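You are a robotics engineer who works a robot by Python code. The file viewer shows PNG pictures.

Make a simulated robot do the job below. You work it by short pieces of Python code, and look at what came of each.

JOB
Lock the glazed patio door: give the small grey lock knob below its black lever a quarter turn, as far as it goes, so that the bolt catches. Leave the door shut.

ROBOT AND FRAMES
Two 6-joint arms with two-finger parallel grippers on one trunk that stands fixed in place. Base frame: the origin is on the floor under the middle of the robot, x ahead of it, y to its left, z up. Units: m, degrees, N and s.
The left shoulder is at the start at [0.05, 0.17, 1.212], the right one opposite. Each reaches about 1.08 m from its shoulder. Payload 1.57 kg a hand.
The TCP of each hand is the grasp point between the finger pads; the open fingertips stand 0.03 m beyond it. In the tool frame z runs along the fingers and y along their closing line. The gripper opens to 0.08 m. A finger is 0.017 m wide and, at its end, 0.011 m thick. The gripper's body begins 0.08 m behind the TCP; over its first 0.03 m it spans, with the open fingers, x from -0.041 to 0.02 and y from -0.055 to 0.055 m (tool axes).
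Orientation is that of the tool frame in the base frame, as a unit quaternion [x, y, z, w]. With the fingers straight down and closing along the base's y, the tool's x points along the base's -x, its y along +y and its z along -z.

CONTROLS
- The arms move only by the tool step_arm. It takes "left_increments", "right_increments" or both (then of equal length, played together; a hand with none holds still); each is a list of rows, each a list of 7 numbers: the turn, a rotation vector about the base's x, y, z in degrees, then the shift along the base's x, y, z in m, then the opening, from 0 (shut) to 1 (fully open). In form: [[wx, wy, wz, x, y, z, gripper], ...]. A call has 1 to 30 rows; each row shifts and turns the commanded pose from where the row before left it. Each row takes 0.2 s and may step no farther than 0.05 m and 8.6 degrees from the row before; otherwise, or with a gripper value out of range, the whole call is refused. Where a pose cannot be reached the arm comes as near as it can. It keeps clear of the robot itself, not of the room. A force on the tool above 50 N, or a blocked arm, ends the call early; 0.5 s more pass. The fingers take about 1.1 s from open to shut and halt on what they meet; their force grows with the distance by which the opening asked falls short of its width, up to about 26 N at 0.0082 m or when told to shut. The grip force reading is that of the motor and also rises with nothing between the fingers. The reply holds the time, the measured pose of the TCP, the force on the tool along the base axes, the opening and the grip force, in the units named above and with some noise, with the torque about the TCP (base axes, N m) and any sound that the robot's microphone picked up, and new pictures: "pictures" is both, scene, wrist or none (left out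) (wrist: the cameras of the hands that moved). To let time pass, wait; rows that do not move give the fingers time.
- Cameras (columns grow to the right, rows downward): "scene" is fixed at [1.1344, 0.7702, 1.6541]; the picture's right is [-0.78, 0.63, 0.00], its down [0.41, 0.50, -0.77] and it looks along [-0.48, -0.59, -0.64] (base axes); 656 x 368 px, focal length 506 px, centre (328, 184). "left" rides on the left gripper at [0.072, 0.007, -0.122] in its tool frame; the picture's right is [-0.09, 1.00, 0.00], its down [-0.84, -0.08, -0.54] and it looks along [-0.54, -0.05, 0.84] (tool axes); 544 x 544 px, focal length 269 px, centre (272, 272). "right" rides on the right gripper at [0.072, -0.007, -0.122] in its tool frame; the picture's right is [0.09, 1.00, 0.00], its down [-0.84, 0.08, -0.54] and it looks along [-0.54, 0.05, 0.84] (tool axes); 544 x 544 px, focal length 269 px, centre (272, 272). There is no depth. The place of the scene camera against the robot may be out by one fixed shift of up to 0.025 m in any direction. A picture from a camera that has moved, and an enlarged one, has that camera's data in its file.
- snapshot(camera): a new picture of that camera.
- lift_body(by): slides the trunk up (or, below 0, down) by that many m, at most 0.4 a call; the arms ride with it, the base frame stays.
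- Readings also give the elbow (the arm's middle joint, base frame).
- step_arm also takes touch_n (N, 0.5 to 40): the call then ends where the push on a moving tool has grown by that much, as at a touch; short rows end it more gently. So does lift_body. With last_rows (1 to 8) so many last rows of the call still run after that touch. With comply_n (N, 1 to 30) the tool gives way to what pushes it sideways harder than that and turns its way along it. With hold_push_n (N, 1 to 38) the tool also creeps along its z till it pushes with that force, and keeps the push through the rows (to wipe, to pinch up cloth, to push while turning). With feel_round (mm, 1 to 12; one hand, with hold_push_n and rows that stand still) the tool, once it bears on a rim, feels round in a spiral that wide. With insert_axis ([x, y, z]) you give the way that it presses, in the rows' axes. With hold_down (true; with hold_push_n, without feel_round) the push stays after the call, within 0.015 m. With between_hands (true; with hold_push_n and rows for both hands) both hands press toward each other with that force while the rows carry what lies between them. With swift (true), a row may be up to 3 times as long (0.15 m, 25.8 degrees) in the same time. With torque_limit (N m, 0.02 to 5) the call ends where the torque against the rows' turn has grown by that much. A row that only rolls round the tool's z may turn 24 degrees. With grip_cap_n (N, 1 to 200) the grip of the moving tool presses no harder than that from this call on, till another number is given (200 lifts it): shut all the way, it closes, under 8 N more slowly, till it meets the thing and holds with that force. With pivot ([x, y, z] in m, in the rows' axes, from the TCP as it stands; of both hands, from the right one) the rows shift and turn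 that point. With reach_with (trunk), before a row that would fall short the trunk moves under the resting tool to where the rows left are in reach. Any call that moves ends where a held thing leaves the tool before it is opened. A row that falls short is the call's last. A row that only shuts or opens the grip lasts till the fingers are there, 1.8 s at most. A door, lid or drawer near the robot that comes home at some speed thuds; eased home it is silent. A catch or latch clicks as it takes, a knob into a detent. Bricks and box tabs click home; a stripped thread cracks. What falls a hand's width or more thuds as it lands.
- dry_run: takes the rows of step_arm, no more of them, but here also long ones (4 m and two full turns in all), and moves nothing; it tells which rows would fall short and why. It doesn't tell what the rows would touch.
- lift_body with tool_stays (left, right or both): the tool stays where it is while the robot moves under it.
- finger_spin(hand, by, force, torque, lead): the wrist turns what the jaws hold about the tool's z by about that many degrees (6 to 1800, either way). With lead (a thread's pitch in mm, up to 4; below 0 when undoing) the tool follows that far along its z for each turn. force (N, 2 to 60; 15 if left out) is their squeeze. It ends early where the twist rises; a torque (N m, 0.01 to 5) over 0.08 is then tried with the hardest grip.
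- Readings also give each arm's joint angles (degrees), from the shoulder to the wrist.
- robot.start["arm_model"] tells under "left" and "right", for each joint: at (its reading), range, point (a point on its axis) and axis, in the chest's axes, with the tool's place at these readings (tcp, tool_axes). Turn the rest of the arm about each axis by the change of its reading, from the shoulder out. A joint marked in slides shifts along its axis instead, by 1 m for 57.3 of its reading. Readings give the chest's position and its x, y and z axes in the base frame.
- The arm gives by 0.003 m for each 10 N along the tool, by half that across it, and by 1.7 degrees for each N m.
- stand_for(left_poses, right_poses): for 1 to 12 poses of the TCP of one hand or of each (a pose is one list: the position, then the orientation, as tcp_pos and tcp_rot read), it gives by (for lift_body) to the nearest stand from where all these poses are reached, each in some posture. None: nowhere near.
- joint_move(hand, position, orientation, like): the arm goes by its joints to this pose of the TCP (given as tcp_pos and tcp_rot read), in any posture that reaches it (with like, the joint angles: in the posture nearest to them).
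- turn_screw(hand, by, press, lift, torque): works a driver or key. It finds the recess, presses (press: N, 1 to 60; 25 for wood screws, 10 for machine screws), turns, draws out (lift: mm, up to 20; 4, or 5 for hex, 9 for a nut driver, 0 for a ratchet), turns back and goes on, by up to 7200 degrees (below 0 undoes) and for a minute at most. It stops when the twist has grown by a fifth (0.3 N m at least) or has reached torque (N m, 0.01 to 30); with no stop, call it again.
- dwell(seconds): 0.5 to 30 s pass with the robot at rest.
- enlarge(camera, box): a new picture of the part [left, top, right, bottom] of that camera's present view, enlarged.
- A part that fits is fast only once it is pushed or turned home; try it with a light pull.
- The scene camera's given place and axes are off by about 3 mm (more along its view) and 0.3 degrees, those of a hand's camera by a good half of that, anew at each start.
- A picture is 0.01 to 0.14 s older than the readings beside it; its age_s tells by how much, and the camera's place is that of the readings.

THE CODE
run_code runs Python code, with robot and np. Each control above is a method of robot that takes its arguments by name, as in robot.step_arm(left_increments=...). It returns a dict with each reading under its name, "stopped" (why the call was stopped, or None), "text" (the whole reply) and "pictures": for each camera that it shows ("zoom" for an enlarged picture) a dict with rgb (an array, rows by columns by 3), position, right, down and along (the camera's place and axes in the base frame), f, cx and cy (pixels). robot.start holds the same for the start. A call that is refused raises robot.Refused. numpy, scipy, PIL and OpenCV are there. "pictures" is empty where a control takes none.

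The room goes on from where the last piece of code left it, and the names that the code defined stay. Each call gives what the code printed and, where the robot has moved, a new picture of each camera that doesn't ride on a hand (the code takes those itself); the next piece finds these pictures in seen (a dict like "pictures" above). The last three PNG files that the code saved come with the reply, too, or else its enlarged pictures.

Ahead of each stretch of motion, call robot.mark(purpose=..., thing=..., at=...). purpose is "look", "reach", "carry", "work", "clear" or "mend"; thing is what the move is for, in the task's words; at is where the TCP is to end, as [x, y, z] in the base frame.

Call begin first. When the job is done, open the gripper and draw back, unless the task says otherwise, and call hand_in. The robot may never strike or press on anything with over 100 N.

Request:
begin()

```text
The code runs in /workdir/runs/start0.
time: 0.0
left_tcp_pos: [0.6679, 0.4144, 0.9903]
left_tcp_rot: [0.0, 1.0, 0.0, -0.001]
left_contact_force: [0.9, -0.1, 0.5]
left_wrist_torque: [0.01, -0.01, -0.01]
left_finger_gap: 0.0802
left_gripper_force: 0.0
left_joint angles: [21.6, 0.0, 6.7, 8.5, 0.0, -90.0, -21.6]
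left_elbow: [0.5765, 0.3759, 1.2145]
right_tcp_pos: [0.4665, -0.1137, 0.9908]
right_tcp_rot: [0.0, 1.0, 0.0, 0.0]
right_contact_force: [-1.2, -0.1, 0.0]
right_wrist_torque: [0.0, -0.02, 0.03]
right_finger_gap: 0.0798
right_gripper_force: 0.1
right_joint angles: [-7.5, 0.0, 0.6, 0.6, 0.0, -90.0, 7.5]
right_elbow: [0.3676, -0.1251, 1.2124]
trunk travel left (down, up): [-0.717, 0.253]
chest position: [-0.0002, 0.0011, 1.2119]
chest axes: [[1.0, 0.0, -0.0003], [0.0, 1.0, -0.0004], [0.0003, 0.0004, 1.0]]
at 0 s; pictures: scene
```

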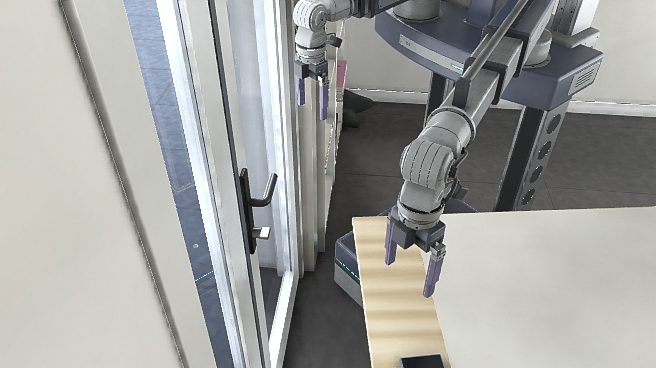

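```python
from PIL import Image
import json
print(robot.start.keys())
print(robot.start['arm_model'])
print(robot.start['text'])
def save(p,name,scale=1):
    im=Image.fromarray(p['rgb'].astype(np.uint8))
    if scale!=1: im=im.resize((int(im.width*scale),int(im.height*scale)),Image.LANCZOS)
    im.save(name)
def cam(p): return {k:v for k,v in p.items() if k!='rgb'}
z=robot.enlarge(camera='scene',box=[215,160,315,260])
print(z['text']); pz=z['pictures']['zoom']; print(cam(pz)); save(pz,'z.png')
l=robot.snapshot(camera='left')['pictures']; r=robot.snapshot(camera='right')['pictures']
print(l.keys()); 
pl0=l['left']; pr0=r['right']
save(pl0,'l.png'); save(pr0,'r.png'); print(cam(pl0),cam(pr0))
```

```text
dict_keys(['stopped', 'text', 'time', 'left_tcp_pos', 'left_tcp_rot', 'left_contact_force', 'left_wrist_torque', 'left_finger_gap', 'left_gripper_force', 'left_joint angles', 'left_elbow', 'right_tcp_pos', 'right_tcp_rot', 'right_contact_force', 'right_wrist_torque', 'right_finger_gap', 'right_gripper_force', 'right_joint angles', 'right_elbow', 'trunk travel left (down, up)', 'chest position', 'chest axes', 'pictures', 'arm_model'])
{'left': {'at': [21.56, 0.0, 6.67, 8.49, 0.0, -90.0, -21.57], 'range': [[-107.0, 107.0], [0.0, 0.0], [0.0, 14.0], [0.0, 14.0], [-164.0, 164.0], [-115.0, 115.0], [-172.0, 172.0]], 'point': [[0.0496, 0.1695, -0.1092], [0.0496, 0.1695, 0.0008], [0.4183, 0.3152, 0.001], [0.5748, 0.3771, 0.001], [0.5748, 0.3771, 0.001], [0.6678, 0.4138, 0.0011], [0.6678, 0.4138, -0.0639]], 'axis': [[-0.0003, -0.0004, 1.0], [0.0, 0.0, 0.0], [0.93, 0.3675, 0.0005], [0.93, 0.3675, 0.0005], [-0.93, -0.3675, -0.0005], [0.3675, -0.93, -0.0003], [-0.0003, -0.0004, 1.0]], 'slides': [False, False, True, True, False, False, False], 'tcp': [0.6679, 0.4139, -0.2189], 'tool_axes':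 [[-1.0, 0.0, -0.0003], [0.0, 1.0, 0.0004], [0.0003, 0.0004, -1.0]]}, 'right': {'at': [-7.46, 0.0, 0.57, 0.57, 0.0, -90.0, 7.46], 'range': [[-107.0, 107.0], [0.0, 0.0], [0.0, 14.0], [0.0, 14.0], [-164.0, 164.0], [-115.0, 115.0], [-172.0, 172.0]], 'point': [[0.0496, -0.1705, -0.1094], [0.0496, -0.1705, 0.0006], [0.3371, -0.1328, 0.0007], [0.3668, -0.129, 0.0008], [0.3668, -0.129, 0.0008], [0.466, -0.116, 0.0008], [0.466, -0.1159, -0.0642]], 'axis': [[0.0003, 0.0004, -1.0], [0.0, 0.0, 0.0], [0.9915, 0.1298, 0.0004], [0.9915, 0.1298, 0.0004], [0.9915, 0.1298, 0.0004], [0.1298, -0.9915, -0.0003], [0.0003, 0.0004, -1.0]], 'slides': [False, False, True, True, False, False, False], 'tcp': [0.4661, -0.1159, -0.2192], 'tool_axes': [[-1.0, 0.0, -0.0003], [0.0001, 1.0, 0.0004], [0.0003, 0.0004, -1.0]]}}
time: 0.0
left_tcp_pos: [0.6679, 0.4144, 0.9903]
left_tcp_rot: [0.0, 1.0, 0.0, -0.001]
left_contact_force: [0.9, -0.1, 0.5]
left_wrist_torque: [0.01, -0.01, -0.01]
left_finger_gap: 0.0802
left_gripper_force: 0.0
left_joint angles: [21.6, 0.0, 6.7, 8.5, 0.0, -90.0, -21.6]
left_elbow: [0.5765, 0.3759, 1.2145]
right_tcp_pos: [0.4665, -0.1137, 0.9908]
right_tcp_rot: [0.0, 1.0, 0.0, 0.0]
right_contact_force: [-1.2, -0.1, 0.0]
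right_wrist_torque: [0.0, -0.02, 0.03]
right_finger_gap: 0.0798
right_gripper_force: 0.1
right_joint angles: [-7.5, 0.0, 0.6, 0.6, 0.0, -90.0, 7.5]
right_elbow: [0.3676, -0.1251, 1.2124]
trunk travel left (down, up): [-0.717, 0.253]
chest position: [-0.0002, 0.0011, 1.2119]
chest axes: [[1.0, 0.0, -0.0003], [0.0, 1.0, -0.0004], [0.0003, 0.0004, 1.0]]
3.68 times; it has an f, cx and cy of its own
{'position': array([1.1344, 0.7702, 1.6541]), 'right': array([-0.776 ,  0.6307,  0.    ]), 'down': array([ 0.4061,  0.4996, -0.7652]), 'along': array([-0.4826, -0.5938, -0.6438]), 'f': 1860.4, 'cx': 559.8, 'cy': 88.3, 'age_s': 0.06}
dict_keys(['left'])
{'position': array([0.5967, 0.4202, 1.1126]), 'right': array([ 9.240e-02,  9.957e-01, -5.000e-04]), 'down': array([ 0.8373, -0.0775,  0.5413]), 'along': array([ 0.5389, -0.0505, -0.8409]), 'f': 268.7, 'cx': 272.0, 'cy': 272.0, 'age_s': 0.038} {'position': array([ 0.3957, -0.1211,  1.1129]), 'right': array([-0.0937,  0.9956, -0.0022]), 'down': array([0.837 , 0.08  , 0.5413]), 'along': array([ 0.5391,  0.0488, -0.8408]), 'f': 268.7, 'cx': 272.0, 'cy': 272.0, 'age_s': 0.035}
at 0 s; pictures: z.png, l.png, r.png
```

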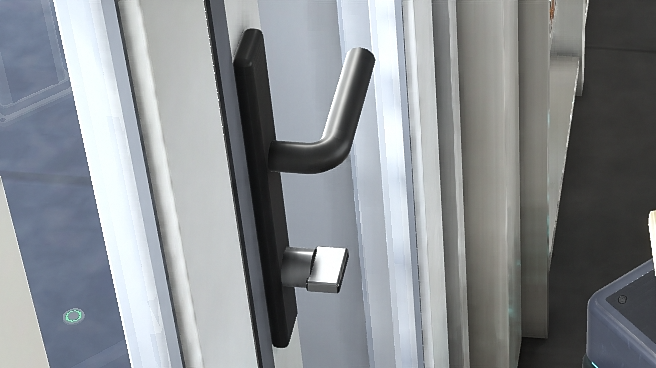

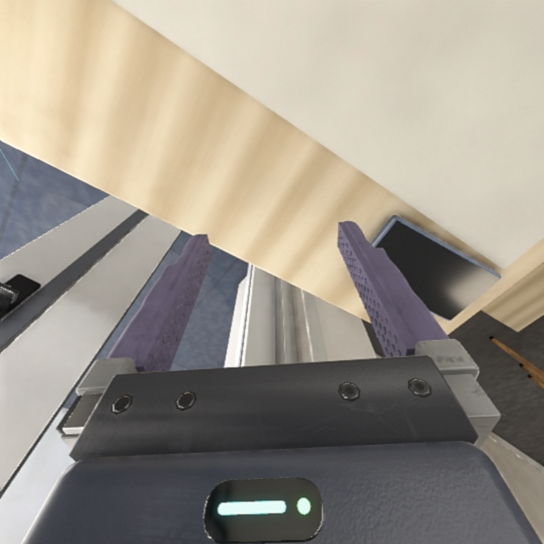

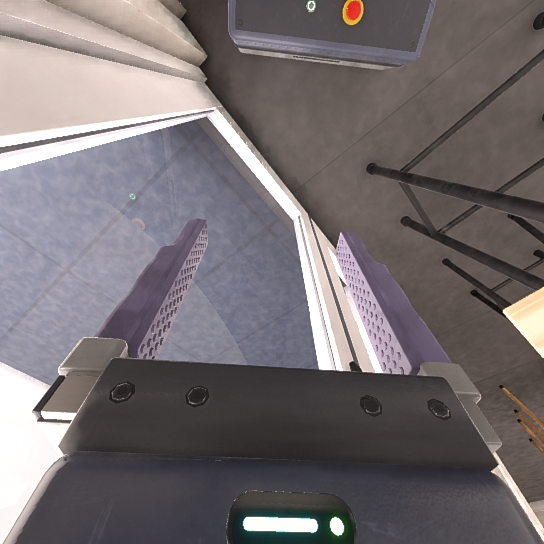

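```python
ps=robot.snapshot(camera='scene')['pictures']['scene']
def ray(p,u,v):
    d=np.array(p['along'])+np.array(p['right'])*(u-p['cx'])/p['f']+np.array(p['down'])*(v-p['cy'])/p['f']
    return np.array(p['position']),d/np.linalg.norm(d)
def onz(p,u,v,z):
    o,d=ray(p,u,v); return o+d*(z-o[2])/d[2]
def proj(p,X):
    q=np.array(X)-p['position']; z=q@p['along']
    return np.array([p['cx']+p['f']*(q@p['right'])/z,p['cy']+p['f']*(q@p['down'])/z])
def tri(rs):
    A=np.zeros((3,3));b=np.zeros(3)
    for o,d in rs:
        M=np.eye(3)-np.outer(d,d);A+=M;b+=M@o
    X=np.linalg.solve(A,b)
    return X,[np.linalg.norm(np.cross(X-o,d)) for o,d in rs]
save(ps,'s.png',2)
zl=robot.enlarge(camera='left',box=[0,220,130,350])['pictures']['zoom']; save(zl,'zl.png')
zr=robot.enlarge(camera='right',box=[180,80,400,400])['pictures']['zoom']; save(zr,'zr.png')
print(cam(zl),cam(zr))
for u,v in [(217,108),(303,214)]: print(onz(pr0,u,v,0))
```

```text
{'position': array([0.5967, 0.4202, 1.1126]), 'right': array([ 9.240e-02,  9.957e-01, -5.000e-04]), 'down': array([ 0.8373, -0.0775,  0.5413]), 'along': array([ 0.5389, -0.0505, -0.8409]), 'f': 1124.3, 'cx': 1138.2, 'cy': 217.6, 'age_s': 0.038} {'position': array([ 0.3957, -0.1211,  1.1129]), 'right': array([-0.0937,  0.9956, -0.0022]), 'down': array([0.837 , 0.08  , 0.5413]), 'along': array([ 0.5391,  0.0488, -0.8408]), 'f': 456.8, 'cx': 241.4, 'cy': 326.4, 'age_s': 0.035}
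[ 0.44077732 -0.31484848  0.        ]
[0.79957092 0.04898352 0.        ]
at 0 s; pictures: s.png, zl.png, zr.png
```

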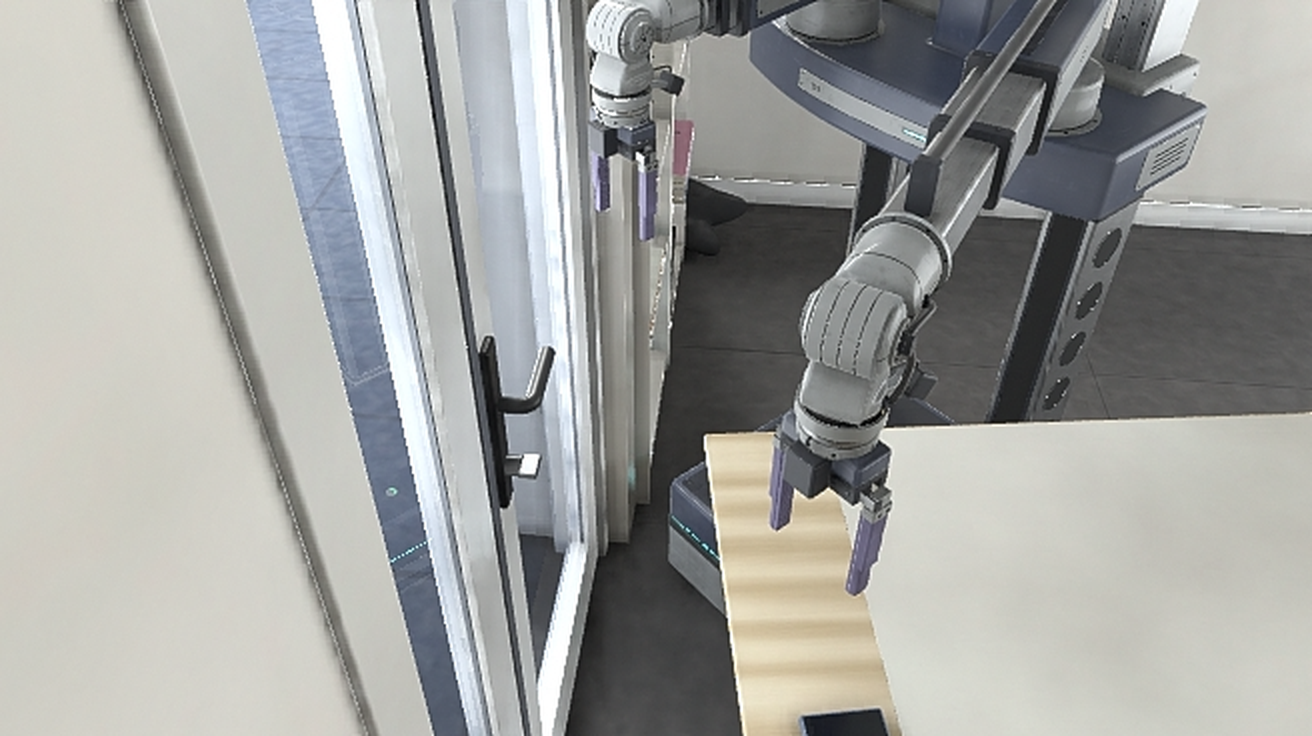

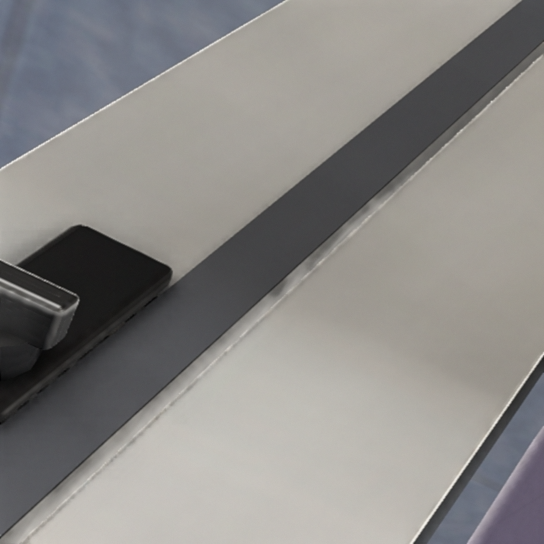

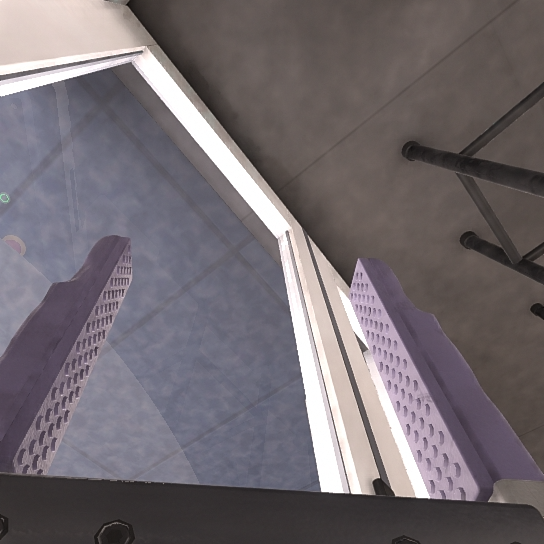

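```python
z2=robot.enlarge(camera='scene',box=[235,215,290,260])['pictures']['zoom']; save(z2,'z2.png',2); print(cam(z2), z2['rgb'].shape)
print('plate near',tri([ray(zl,172,270),ray(pz,285,346)]))
print('plate far',tri([ray(zl,80,226),ray(pz,297,312)]))
print('knob',tri([ray(zl,79,298),ray(pz,338,292)]))
for u,v in [(150,44),(220,130),(297,222)]: print(onz(zr,u,v,0))
z3=robot.enlarge(camera='left',box=[0,255,70,325])['pictures']['zoom']; save(z3,'z3.png',1.5)
```

```text
{'position': array([1.1344, 0.7702, 1.6541]), 'right': array([-0.776 ,  0.6307,  0.    ]), 'down': array([ 0.4061,  0.4996, -0.7652]), 'along': array([-0.4826, -0.5938, -0.6438]), 'f': 4134.2, 'cx': 863.6, 'cy': -253.5, 'age_s': 0.06} (368, 656, 3)
plate near (array([0.7837291 , 0.07606728, 0.80762576]), [np.float64(0.002589921651037123), np.float64(0.002589921651037272)])
plate far (array([0.76336896, 0.05787949, 0.80897797]), [np.float64(0.0023823690425606977), np.float64(0.002382369042560772)])
knob (array([0.7585556 , 0.10283003, 0.85981689]), [np.float64(0.0025575632015597803), np.float64(0.0025575632015598774)])
[ 0.43396805 -0.31040142  0.        ]
[ 0.58607588 -0.15452275  0.        ]
[0.7837487  0.05388666 0.        ]
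at 0 s; pictures: z2.png, z3.png
```

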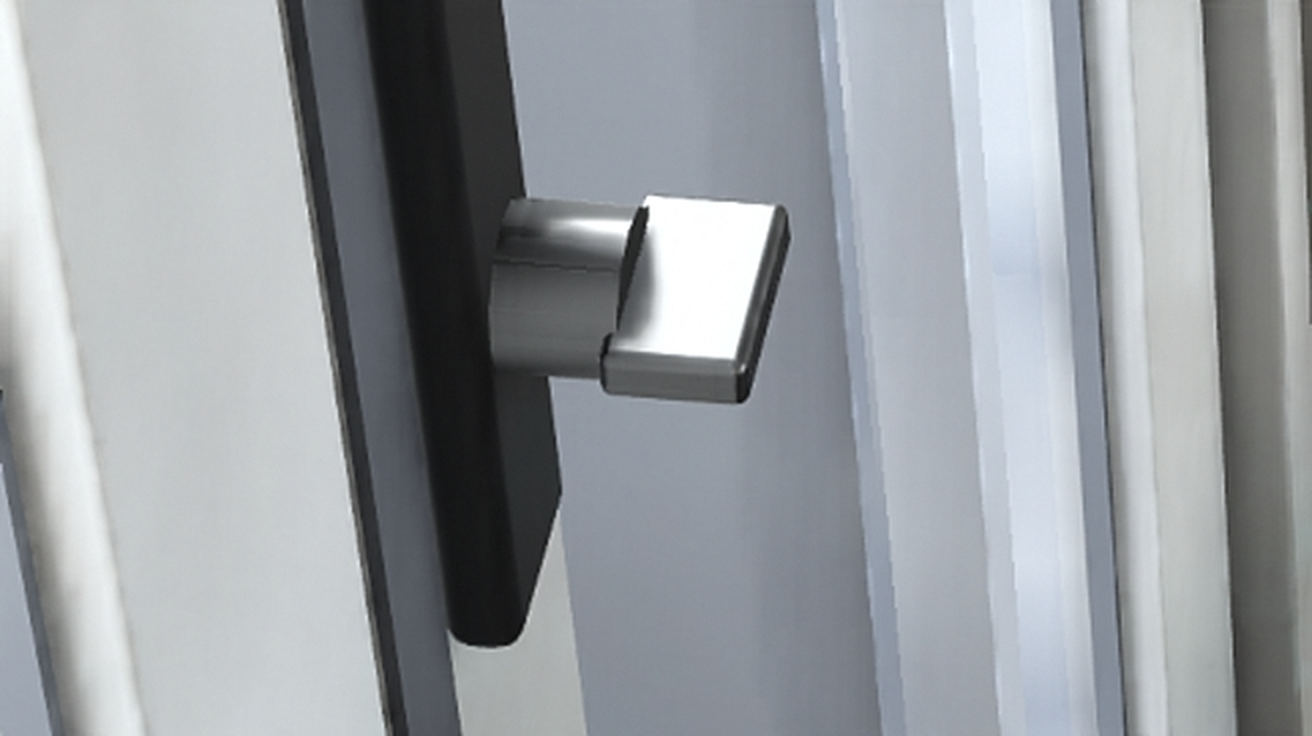

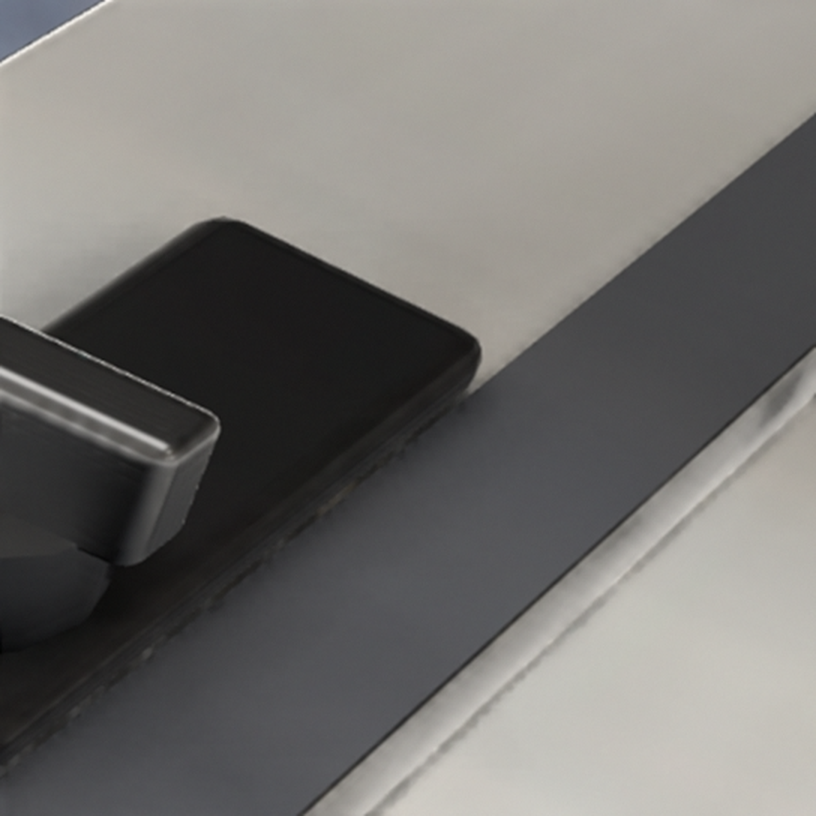

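```python
from PIL import ImageDraw
from scipy.spatial.transform import Rotation as R
za=robot.enlarge(camera='scene',box=[370,235,460,305])['pictures']['zoom']
zb=robot.enlarge(camera='scene',box=[280,75,350,130])['pictures']['zoom']
def tips(pos,q,gap):
    Rm=R.from_quat(q).as_matrix(); out=[]
    for s in (-1,1):
        out.append([np.array(pos)+Rm@np.array([x,s*(gap/2+t),0.03]) for x,t in [(-.0085,0),(.0085,0),(.0085,.011),(-.0085,.011)]])
    return out
def draw(p,polys,name,scale=2):
    im=Image.fromarray(p['rgb'].astype(np.uint8)); im=im.resize((int(im.width*scale),int(im.height*scale)),Image.LANCZOS)
    d=ImageDraw.Draw(im)
    for pl in polys:
        pts=[tuple(proj(p,X)*scale) for X in pl]
        d.line(pts+[pts[0]],fill=(255,0,0),width=1)
    im.save(name)
S=robot.start
draw(za,tips(S['left_tcp_pos'],S['left_tcp_rot'],0.08),'za.png')
draw(zb,tips(S['right_tcp_pos'],S['right_tcp_rot'],0.08),'zb.png')
```

```text
at 0 s; pictures: za.png, zb.png
```

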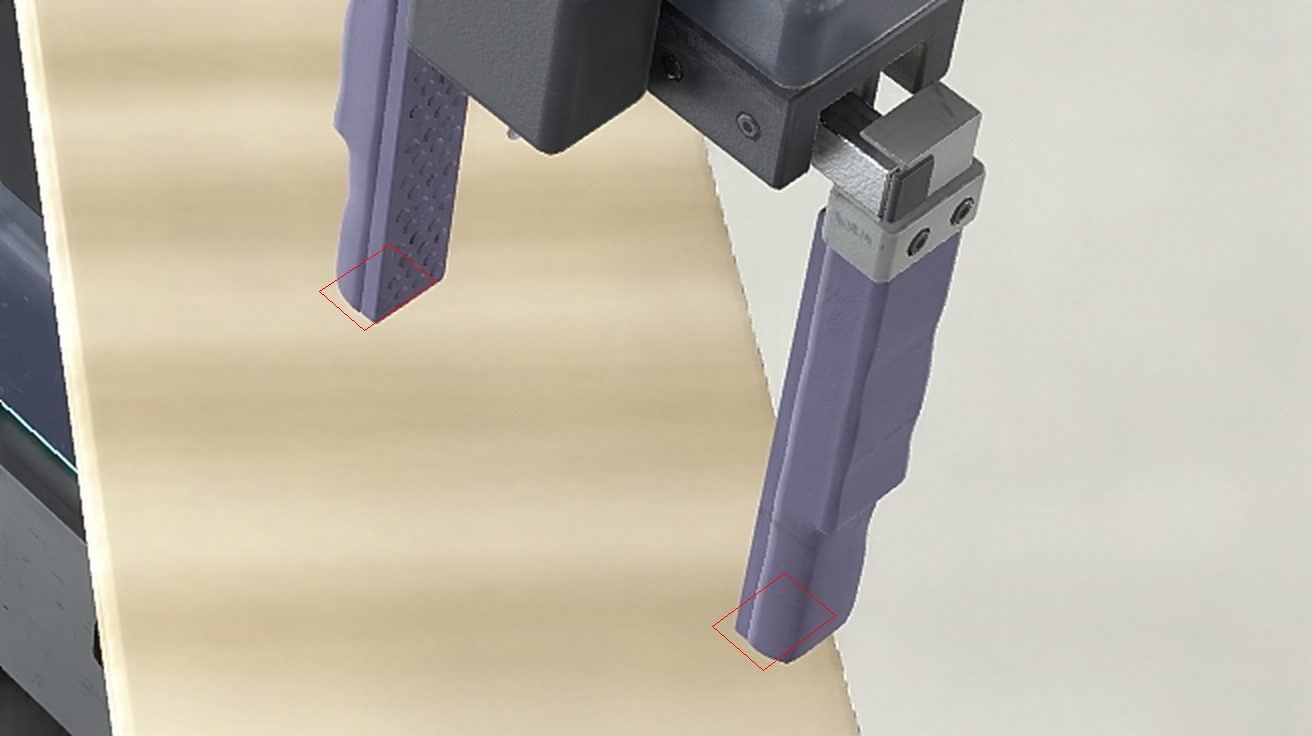

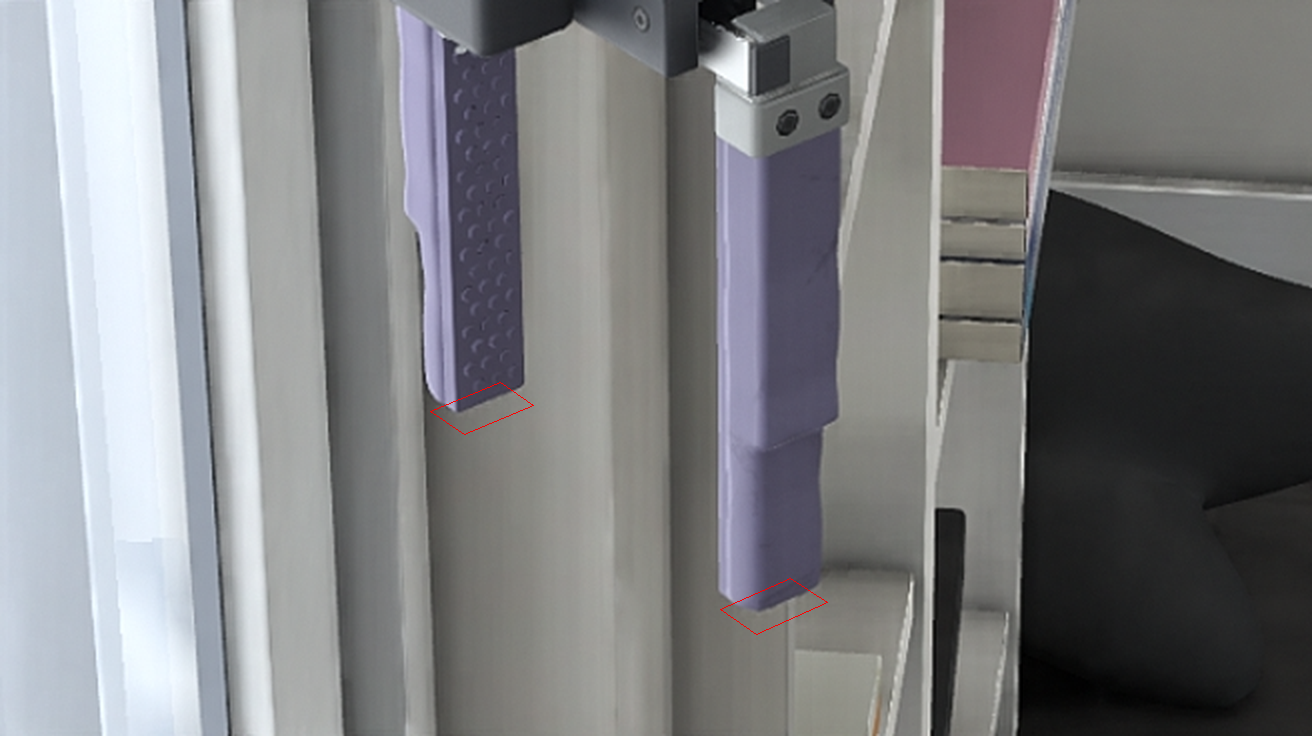

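```python
from scipy.optimize import least_squares
tl=tips(S['left_tcp_pos'],S['left_tcp_rot'],0.08); tr=tips(S['right_tcp_pos'],S['right_tcp_rot'],0.08)
obs=[(za,tl[0][0],(376,323)),(za,tl[0][1],(445,279)),(za,tl[1][0],(736,630)),(zb,tr[0][0],(456,412)),(zb,tr[0][1],(524,384)),(zb,tr[1][0],(720,590))]
def f(s): return np.concatenate([(proj(p,X-s)-np.array(uv)/2)/p['f']*506 for p,X,uv in obs])
r_=least_squares(f,np.zeros(3)); sh=r_.x; print(sh,r_.fun.round(2))
def fix(p):
    q=dict(p); q['position']=np.array(p['position'])+sh; return q
print('plate near',tri([ray(z3,480/1.5,348/1.5),ray(fix(z2),520/2,643/2)]))
print('plate far',tri([ray(z3,226/1.5,218/1.5),ray(fix(z2),561/2,492/2)]))
A=tri([ray(z3,219/1.5,418/1.5),ray(fix(z2),745/2,402/2)]);print('knob outer near low',A)
B=tri([ray(z3,168/1.5,460/1.5),ray(fix(z2),740/2,367/2)]);print('knob outer near top',B)
C=tri([ray(z3,120/1.5,563/1.5),ray(fix(z2),605/2,355/2)]);print('knob inner near top',C)
zt=B[0][2]
for uv in [(740,367),(785,206),(645,195),(605,355)]: print(onz(fix(z2),uv[0]/2,uv[1]/2,zt))
# table
for z in (0.72,0.75,0.78):
    print(z,onz(fix(ps),352,218,z),onz(fix(ps),372,367,z),onz(pl0,0,140,z),onz(pl0,360,318,z),onz(pr0,503,311,z))
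```

```text
[-0.00553281 -0.00700001 -0.01087735] [-0.12  0.5   0.2   0.03 -0.65 -0.04  0.37 -0.16  0.56 -0.24 -0.03 -0.29]
plate near (array([0.78230453, 0.0807527 , 0.81044439]), [np.float64(0.0014042147698264886), np.float64(0.0014042147698263843)])
plate far (array([0.76262755, 0.06022294, 0.80932503]), [np.float64(0.0015451220532317193), np.float64(0.0015451220532317746)])
knob outer near low (array([0.75773531, 0.10478736, 0.86001119]), [np.float64(0.0015853137801445391), np.float64(0.0015853137801446293)])
knob outer near top (array([0.75794973, 0.1048434 , 0.86667378]), [np.float64(0.0016149652300703264), np.float64(0.0016149652300704955)])
knob inner near top (array([0.77015889, 0.09165031, 0.86634577]), [np.float64(0.0015548066183359035), np.float64(0.00155480661833592)])
[0.75700753 0.10280052 0.86667378]
[0.73592964 0.08204972 0.86667378]
[0.74916908 0.06864294 0.86667378]
[0.7694018  0.08995728 0.86667378]
0.72 [0.47538619 0.05909508 0.72      ] [0.72468401 0.40422605 0.72      ] [0.60877921 0.05810258 0.72      ] [0.97047065 0.5578137  0.72      ] [0.69394218 0.35005777 0.72      ]
0.75 [0.49662097 0.08197488 0.75      ] [0.73781789 0.41589086 0.75      ] [0.60785619 0.08577177 0.75      ] [0.94190947 0.54729814 0.75      ] [0.67116981 0.31408237 0.75      ]
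0.78 [0.51785576 0.10485468 0.78      ] [0.75095177 0.42755567 0.78      ] [0.60693318 0.11344096 0.78      ] [0.91334829 0.53678257 0.78      ] [0.64839743 0.27810697 0.78      ]
at 0 s; pictures: none, as the robot has not moved
```

```python
zc=robot.enlarge(camera='scene',box=[320,195,480,368])['pictures']['zoom']; save(zc,'zc.png',2)
zd=robot.enlarge(camera='left',box=[340,180,544,384])['pictures']['zoom']; save(zd,'zd.png',1.5)
ze=robot.enlarge(camera='right',box=[344,150,544,350])['pictures']['zoom']; save(ze,'ze.png',1.5)
```

```text
at 0 s; pictures: zc.png, zd.png, ze.png
```

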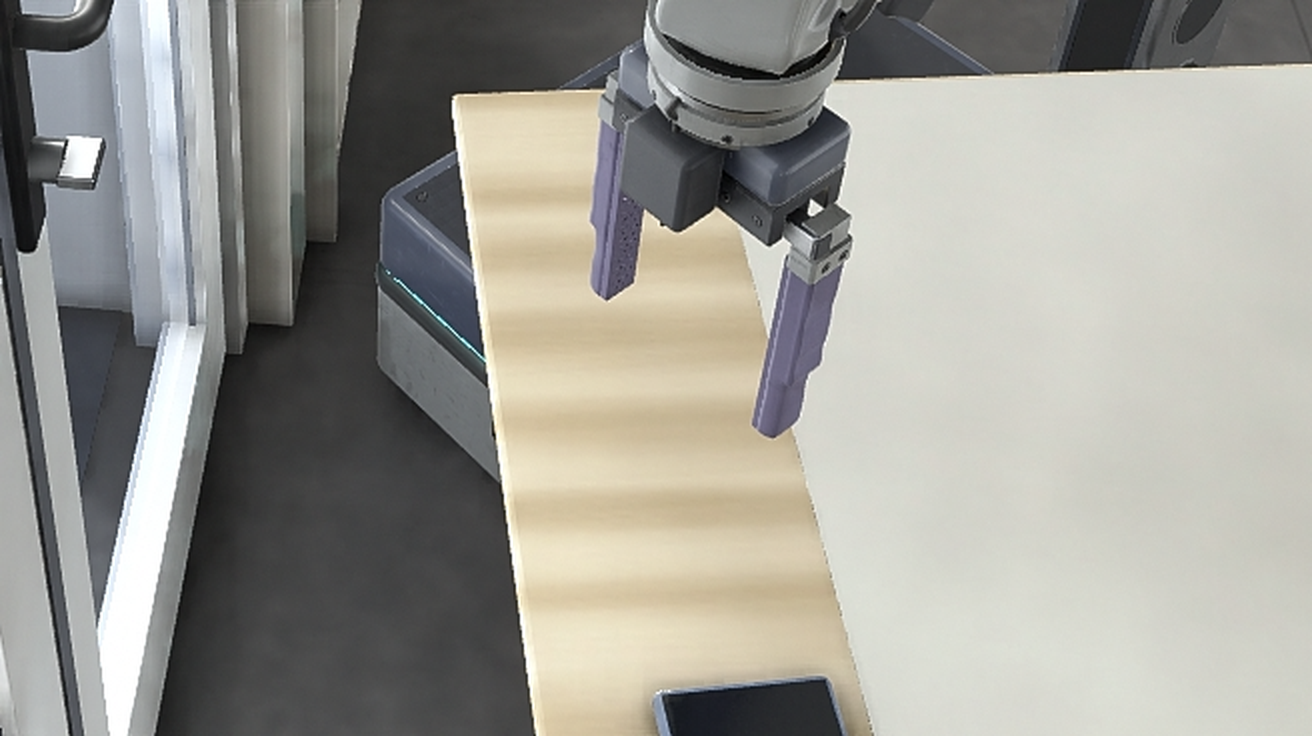

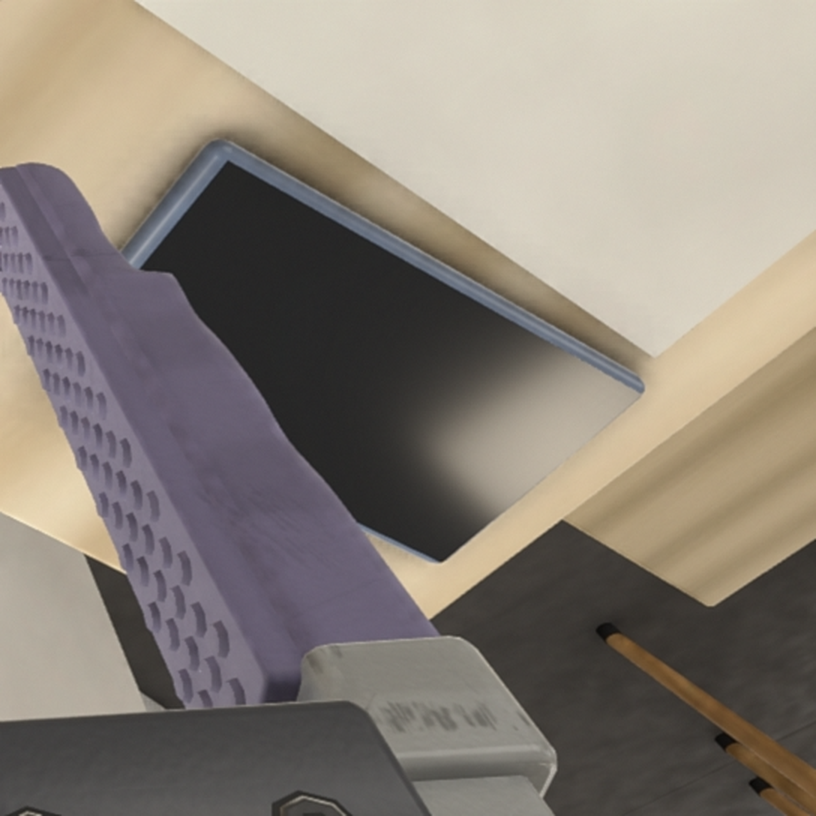

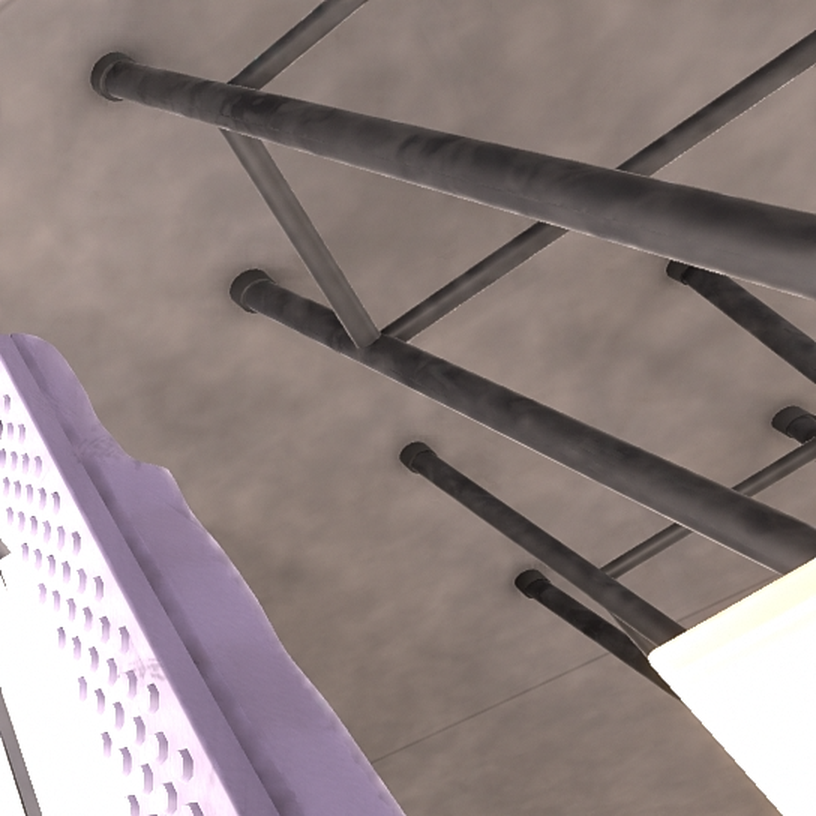

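```python
print('phone',tri([ray(fix(zc),829/2,681/2),ray(zd,227/1.5,160/1.5)]))
T=tri([ray(fix(zc),453/2,96/2),ray(ze,656/1.5,670/1.5)]); print('corner',T)
zt_=T[0][2]
print(onz(fix(zc),535/2,735/2,zt_),onz(fix(zc),1311/2,65/2,zt_),onz(pl0,0,140,zt_),onz(pl0,360,318,zt_))
a=np.radians(45.7)
ud=np.array([np.cos(a),np.sin(a),0]); nd=np.array([np.sin(a),-np.cos(a),0]); up=np.array([0,0,1.])
K=np.array([0.7470,0.0935,0.8633])
def loc(X): X=np.array(X)-K; return np.array([X@ud,-X@nd,X[2]]).round(4)
def onplane(p,u,v,P,N):
    o,d=ray(p,u,v); return o+d*((P-o)@N)/(d@N)
print('corner local (left,out,up)',loc(T[0]),loc(onz(fix(zc),535/2,735/2,zt_)),loc(onz(fix(zc),1311/2,65/2,zt_)))
for nm,uv in [('lever root',(272,156)),('lever bend',(333,156)),('plate top',(255,45)),('knob root',(283,267))]:
    print(nm,loc(onplane(fix(pz),*uv,K,ud)))
zlv=onplane(fix(pz),333,156,K,ud)[2]
print('lever tip',loc(onz(fix(pz),361,55,zlv)))
print('left tcp',loc(S['left_tcp_pos']),'right tcp',loc(S['right_tcp_pos']),'shoulders',loc([.05,.17,1.2]),loc([.05,-.17,1.2]))
for uv in [(110,77),(250,290)]: print('leg',loc(onz(ze,uv[0]/1.5,uv[1]/1.5,0)))
```

```text
phone (array([0.69589191, 0.52365237, 0.8867616 ]), [np.float64(0.001863546166702492), np.float64(0.001863546166702509)])
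corner (array([0.58244046, 0.17369375, 0.87184948]), [np.float64(0.0011437039366518724), np.float64(0.0011437039366519607)])
[0.79262432 0.46380853 0.87184948] [0.21668258 0.44056831 0.87184948] [0.60410722 0.19815431 0.87184948] [0.82590396 0.5045876  0.87184948]
corner local (left,out,up) [-0.0575  0.1738  0.0085] [0.2969 0.226  0.0085] [-0.122   0.6219  0.0085]
lever root [ 0.     -0.0333  0.0885]
lever bend [0.     0.0011 0.0913]
plate top [-0.     -0.0345  0.1672]
knob root [ 0.     -0.0357  0.001 ]
lever tip [-0.0887  0.0012  0.0913]
left tcp [0.1744 0.2807 0.127 ] right tcp [-0.3442  0.056   0.1275] shoulders [-0.432   0.5523  0.3367] [-0.6754  0.3148  0.3367]
leg [ 0.0289  0.2473 -0.8633]
leg [ 0.3208  0.2539 -0.8633]
at 0 s; pictures: none, as the robot has not moved
```

```python
zf=robot.enlarge(camera='scene',box=[360,95,500,275])['pictures']['zoom']
zg=robot.enlarge(camera='scene',box=[270,0,400,100])['pictures']['zoom']
def circ(pos,q,z,r,n=36):
    Rm=R.from_quat(q).as_matrix()
    return [np.array(pos)+Rm@np.array([r*np.cos(t),r*np.sin(t),z]) for t in np.linspace(0,2*np.pi,n)]
def rect(pos,q,z,x0,x1,y0,y1):
    Rm=R.from_quat(q).as_matrix()
    return [np.array(pos)+Rm@np.array([x,y,z]) for x,y in [(x0,y0),(x1,y0),(x1,y1),(x0,y1)]]
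for p,h,nm in [(zf,'left','zf.png'),(zg,'right','zg.png')]:
    P,Q=S[h+'_tcp_pos'],S[h+'_tcp_rot']
    draw(fix(p),[circ(P,Q,-0.135,0.036),circ(P,Q,-0.22,0.04),rect(P,Q,-0.115,-.02,.02,-.042,.042),rect(P,Q,-0.122,.068,.076,-.01,.01)],nm)
def toolR(phi,roll=0):
    ph=np.radians(phi); z=nd*np.cos(ph)-up*np.sin(ph); x=-ud; y=np.cross(z,x)
    return R.from_rotvec(z*np.radians(roll))*R.from_matrix(np.c_[x,y,z])
phi=23
Rg=toolR(phi); zg_=Rg.as_matrix()[:,2]
I=K+nd*0.007; Pg=I-zg_*0.025
Ppre=Pg-nd*0.04+up*0.035
R0=R.from_quat(S['left_tcp_rot']); P0=np.array(S['left_tcp_pos'])
rv=np.degrees((Rg*R0.inv()).as_rotvec())
print(Pg,Ppre,rv)
print(robot.dry_run(left_increments=[[*rv,*(Ppre+up*0.2-P0),0.5],[0,0,0,0,0,-0.2,0.5]])['text'])
print(robot.dry_run(left_increments=[[*rv,*(Ppre+up*0.2-P0),0.5],[0,0,0,0,0,-0.2,0.5]],right_increments=[[0,0,0,0,0,-0.018,1],[0,0,0,0,0,-0.2,1]])['text'])
print(robot.stand_for(left_poses=[[*Pg,*Rg.as_quat()],[*Pg,*toolR(phi,-95).as_quat()],[*Ppre,*Rg.as_quat()]])['text'])
print(robot.dry_run(left_increments=[[0,0,0,0,0,-0.01,1]]*10)['text'])
```

```text
[0.73553988 0.10468346 0.87306828] [0.70691217 0.13262007 0.90806828] [-63.21013766 -26.74855702  40.33153489]
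left hand would fall short: row 1, 2 (row 1: the arm can't take that pose from this posture; short by 0.306 m and 79.0 degrees; no clear posture reaches the last pose from here; with reach_with the robot looks for a place from which the rows are in reach)
left hand would fall short: row 1, 2 (row 1: the arm can't take that pose from this posture; short by 0.306 m and 79.0 degrees; no clear posture reaches the last pose from here; with reach_with the robot looks for a place from which the rows are in reach)
right hand would fall short: row 1, 2 (row 1: the arm can't take that pose from this posture; short by 0.018 m and 0.0 degrees; no clear posture reaches the last pose from here; with reach_with the robot looks for a place from which the rows are in reach)
by: None
left hand would fall short: row 1, 2, 3, 4, 5, 6, 7, 8, 9, 10 (row 1: the arm can't take that pose from this posture; short by 0.01 m and 0.0 degrees; the last pose is in reach with the trunk moved by -0.1 m; with reach_with the robot looks for a place from which the rows are in reach)
at 0 s; pictures: scene, zf.png, zg.png
```

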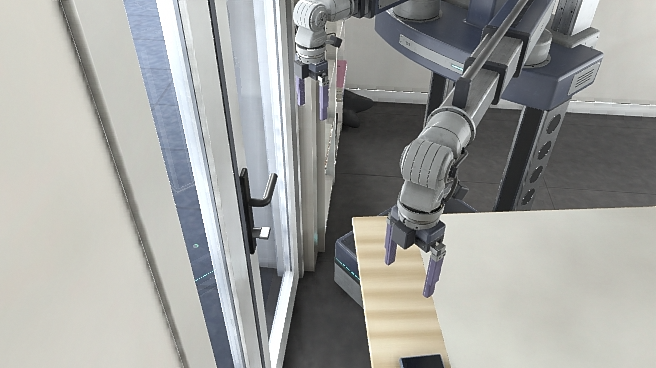

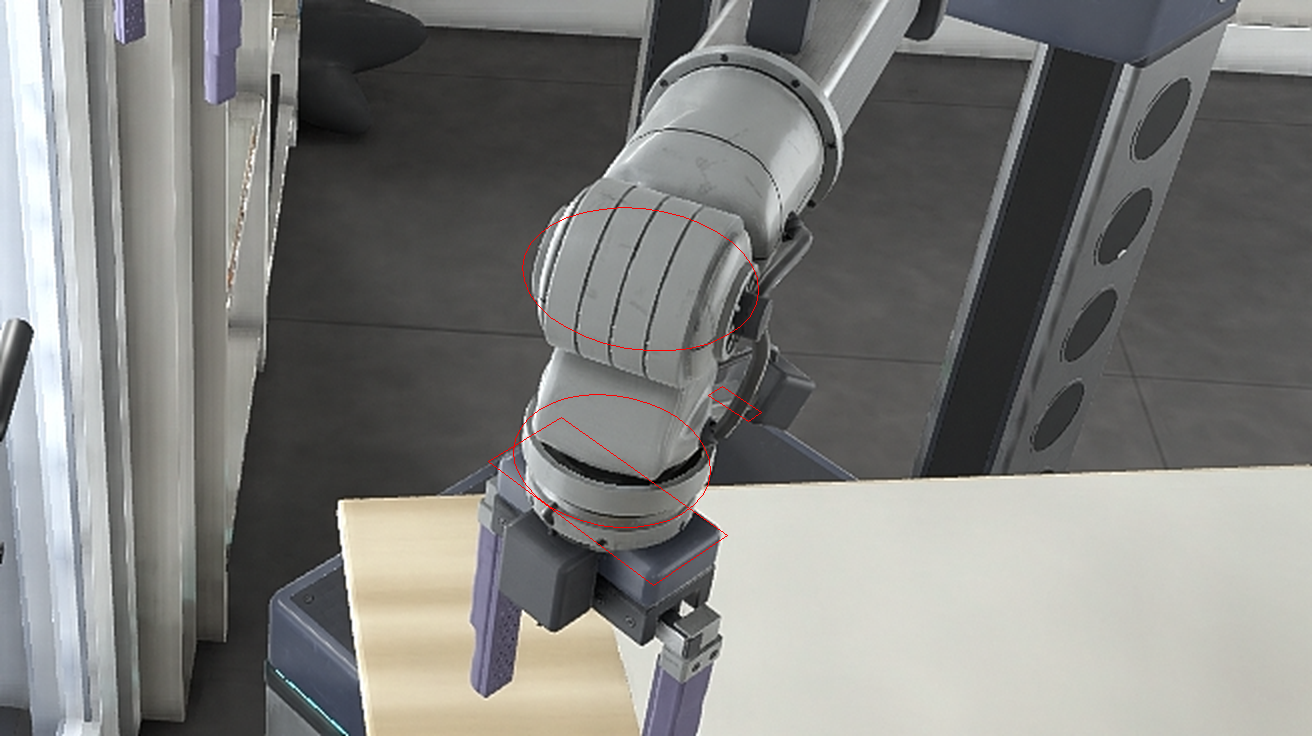

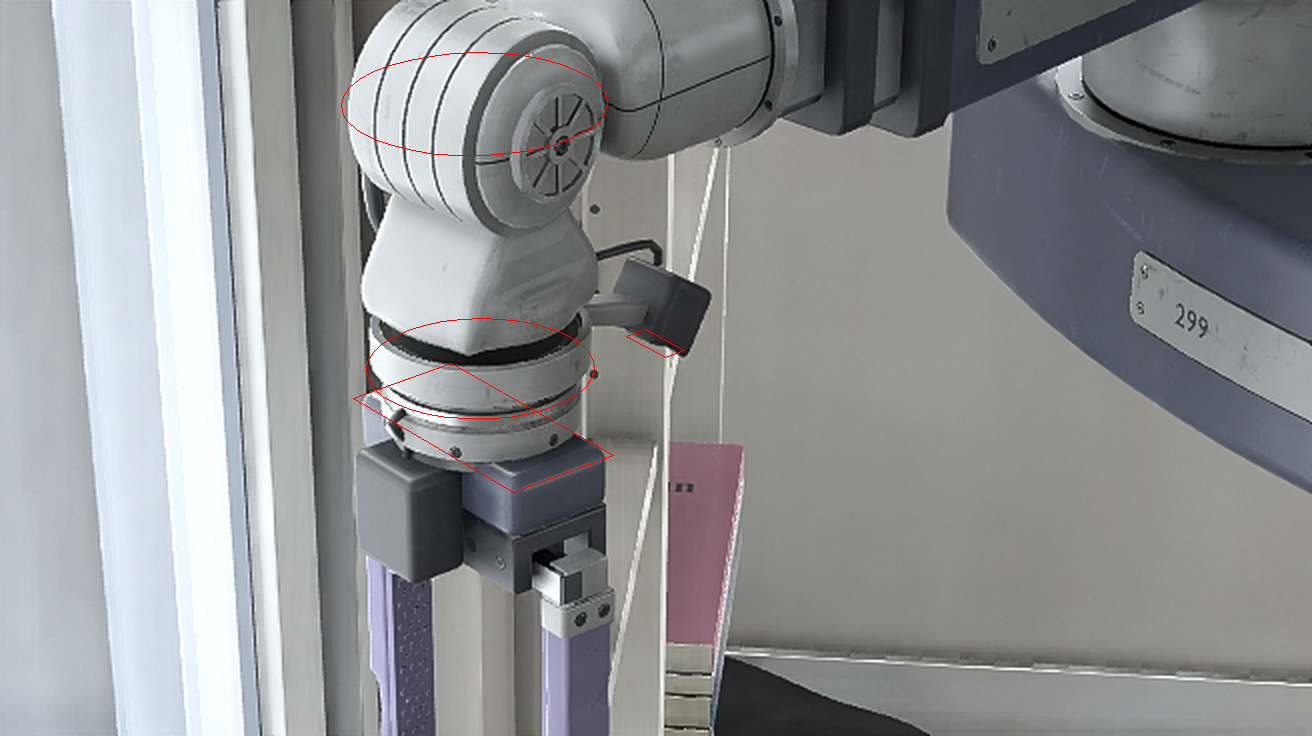

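```python
from scipy.spatial.transform import Slerp
Lt=0.222
def wrist(P,Rr): return np.array(P)-Rr.as_matrix()[:,2]*Lt
def rows_from(poses,P0,R0):
    rows=[]
    for P,Rr,g in poses:
        rows.append([*np.degrees((Rr*R0.inv()).as_rotvec()),*(P-P0),float(g)]); P0,R0=P,Rr
    return [[float(x) for x in r] for r in rows]
def path(W0,R0,W1,R1,g0,g1,n):
    sl=Slerp([0,1],R.concatenate([R0,R1])); out=[]
    for i in range(1,n+1):
        t=i/n; t=0.5*t+0.5*(t*t*(3-2*t)); Rr=sl(min(t,1))
        out.append((W0+(W1-W0)*t+Rr.as_matrix()[:,2]*Lt,Rr,g0+(g1-g0)*t))
    return out
W0=wrist(P0,R0); Wg=wrist(Pg,Rg); print(W0,Wg,loc(Wg))
Rp=toolR(16); Wp=K-nd*(0.04+(Lt+0.03)*np.cos(np.radians(16))); Wp[2]=W0[2]
poses=path(W0,R0,Wp,Rp,0.5,0.5,13); rows1=rows_from(poses,P0,R0)
print(max(np.linalg.norm(r[:3]) for r in rows1),max(np.linalg.norm(r[3:6]) for r in rows1))
for P,Rr,g in poses[::2]: print(loc(P+Rr.as_matrix()[:,2]*0.03))
print(robot.dry_run(left_increments=rows1)['text'])
Wgh=Wg.copy(); Wgh[2]=W0[2]
p2=poses+path(Wp,Rp,Wgh,Rg,0.5,0.5,3)+path(Wgh,Rg,Wgh,toolR(phi,-110),0.5,0.5,8)
print(robot.dry_run(left_increments=rows_from(p2,P0,R0))['text'])
print(robot.stand_for(left_poses=[[*Pg,*Rg.as_quat()],[*Pg,*toolR(phi,-100).as_quat()]])['text'])
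print('chest corners',[onz(fix(ps),u,v,1.10).round(3) for u,v in [(603,53),(555,82),(450,45),(377,15)]])
```

```text
[0.668344   0.4144     1.21229956] [0.58928659 0.24740607 0.95981059] [-0.      0.2204  0.0965]
8.188608189710694 0.0333394718726465
[0.1604 0.2664 0.0975]
[0.1225 0.2241 0.1043]
[0.081  0.1711 0.1244]
[0.0452 0.1188 0.1595]
[0.0202 0.0773 0.2041]
[0.0062 0.0516 0.2478]
[-0.      0.04    0.2795]
every row is in reach
every row is in reach
by: None
chest corners [array([-0.103,  0.3  ,  1.1  ]), array([0.115, 0.307, 1.1  ]), array([0.149, 0.038, 1.1  ]), array([ 0.158, -0.216,  1.1  ])]
at 0 s; pictures: scene
```

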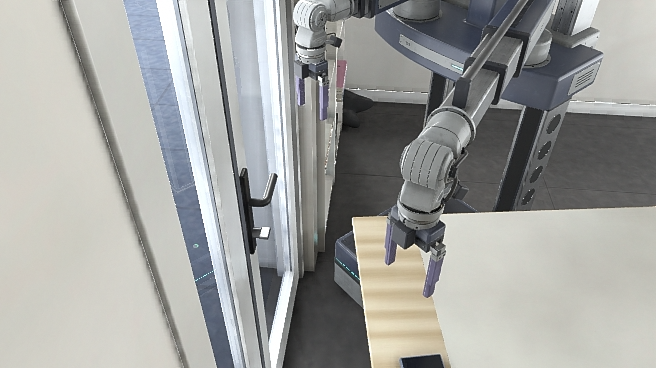

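```python
robot.mark(purpose='reach',thing='small grey lock knob',at=[float(x) for x in Pg])
r1=robot.step_arm(left_increments=rows1,pictures='wrist')
print(r1['text'])
pl1=r1['pictures']['left']
def paddle(K,ang=0):
    Rr=R.from_rotvec(nd*np.radians(ang)); w=Rr.apply(ud); n=Rr.apply(up)
    f=[K+w*a*0.015+n*b*0.0035 for a,b in [(-1,-1),(1,-1),(1,1),(-1,1)]]
    return [f,[x+nd*0.018 for x in f]]
draw(pl1,paddle(K),'l1.png',1.5)
```

```text
time: 3.2
left_tcp_pos: [0.6984, 0.1417, 1.1505]
left_tcp_rot: [-0.311, 0.735, -0.554, 0.236]
left_contact_force: [0.1, 0.5, 0.5]
left_wrist_torque: [0.01, -0.02, 0.0]
left_finger_gap: 0.0401
left_gripper_force: 0.0
left_joint angles: [13.4, 0.0, 2.3, 4.0, 71.3, -58.7, 9.8]
left_elbow: [0.4493, 0.2647, 1.2119]
right_tcp_pos: [0.4666, -0.1136, 0.9908]
right_tcp_rot: [0.0, 1.0, 0.0, 0.0]
right_contact_force: [-0.6, -0.5, 0.4]
right_wrist_torque: [-0.04, 0.02, -0.02]
right_finger_gap: 0.0798
right_gripper_force: 0.0
right_joint angles: [-7.5, 0.0, 0.6, 0.6, 0.0, -90.0, 7.5]
right_elbow: [0.3686, -0.1295, 1.2137]
left joints allow a turn about the tool's z of: [180.0, -160.0]
trunk travel left (down, up): [-0.717, 0.253]
chest position: [-0.0003, 0.0009, 1.2119]
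chest axes: [[1.0, 0.0, -0.0002], [0.0, 1.0, -0.0002], [0.0002, 0.0002, 1.0]]
at 3 s; pictures: scene, l1.png
```

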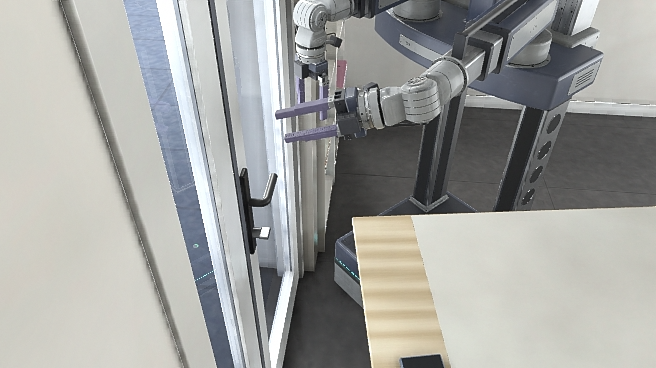

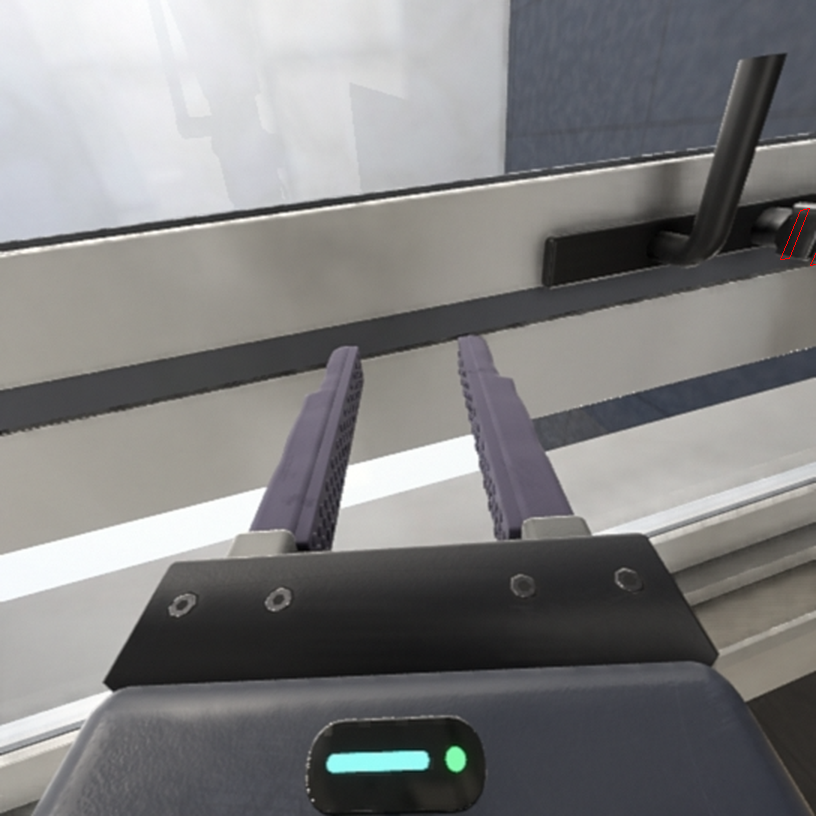

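```python
print('lever tip',[ (loc(t[0]),t[1]) for t in [tri([ray(pl1,762/1.5,57/1.5),ray(fix(pz),361,55)])]])
print('lever bend',[ (loc(t[0]),t[1]) for t in [tri([ray(pl1,700/1.5,246/1.5),ray(fix(pz),333,154)])]])
zh=robot.enlarge(camera='scene',box=[270,20,520,160])['pictures']['zoom']; save(zh,'zh.png',2)
zi=robot.enlarge(camera='left',box=[454,110,544,200])['pictures']['zoom']; draw(zi,paddle(K),'zi.png',1.5)
```

```text
lever tip [(array([-0.0901,  0.0003,  0.0912]), [np.float64(0.0010600890871324735), np.float64(0.0010600890871323937)])]
lever bend [(array([-0.0074, -0.0029,  0.0889]), [np.float64(0.0032633453381099844), np.float64(0.003263345338109991)])]
at 3 s; pictures: zh.png, zi.png
```

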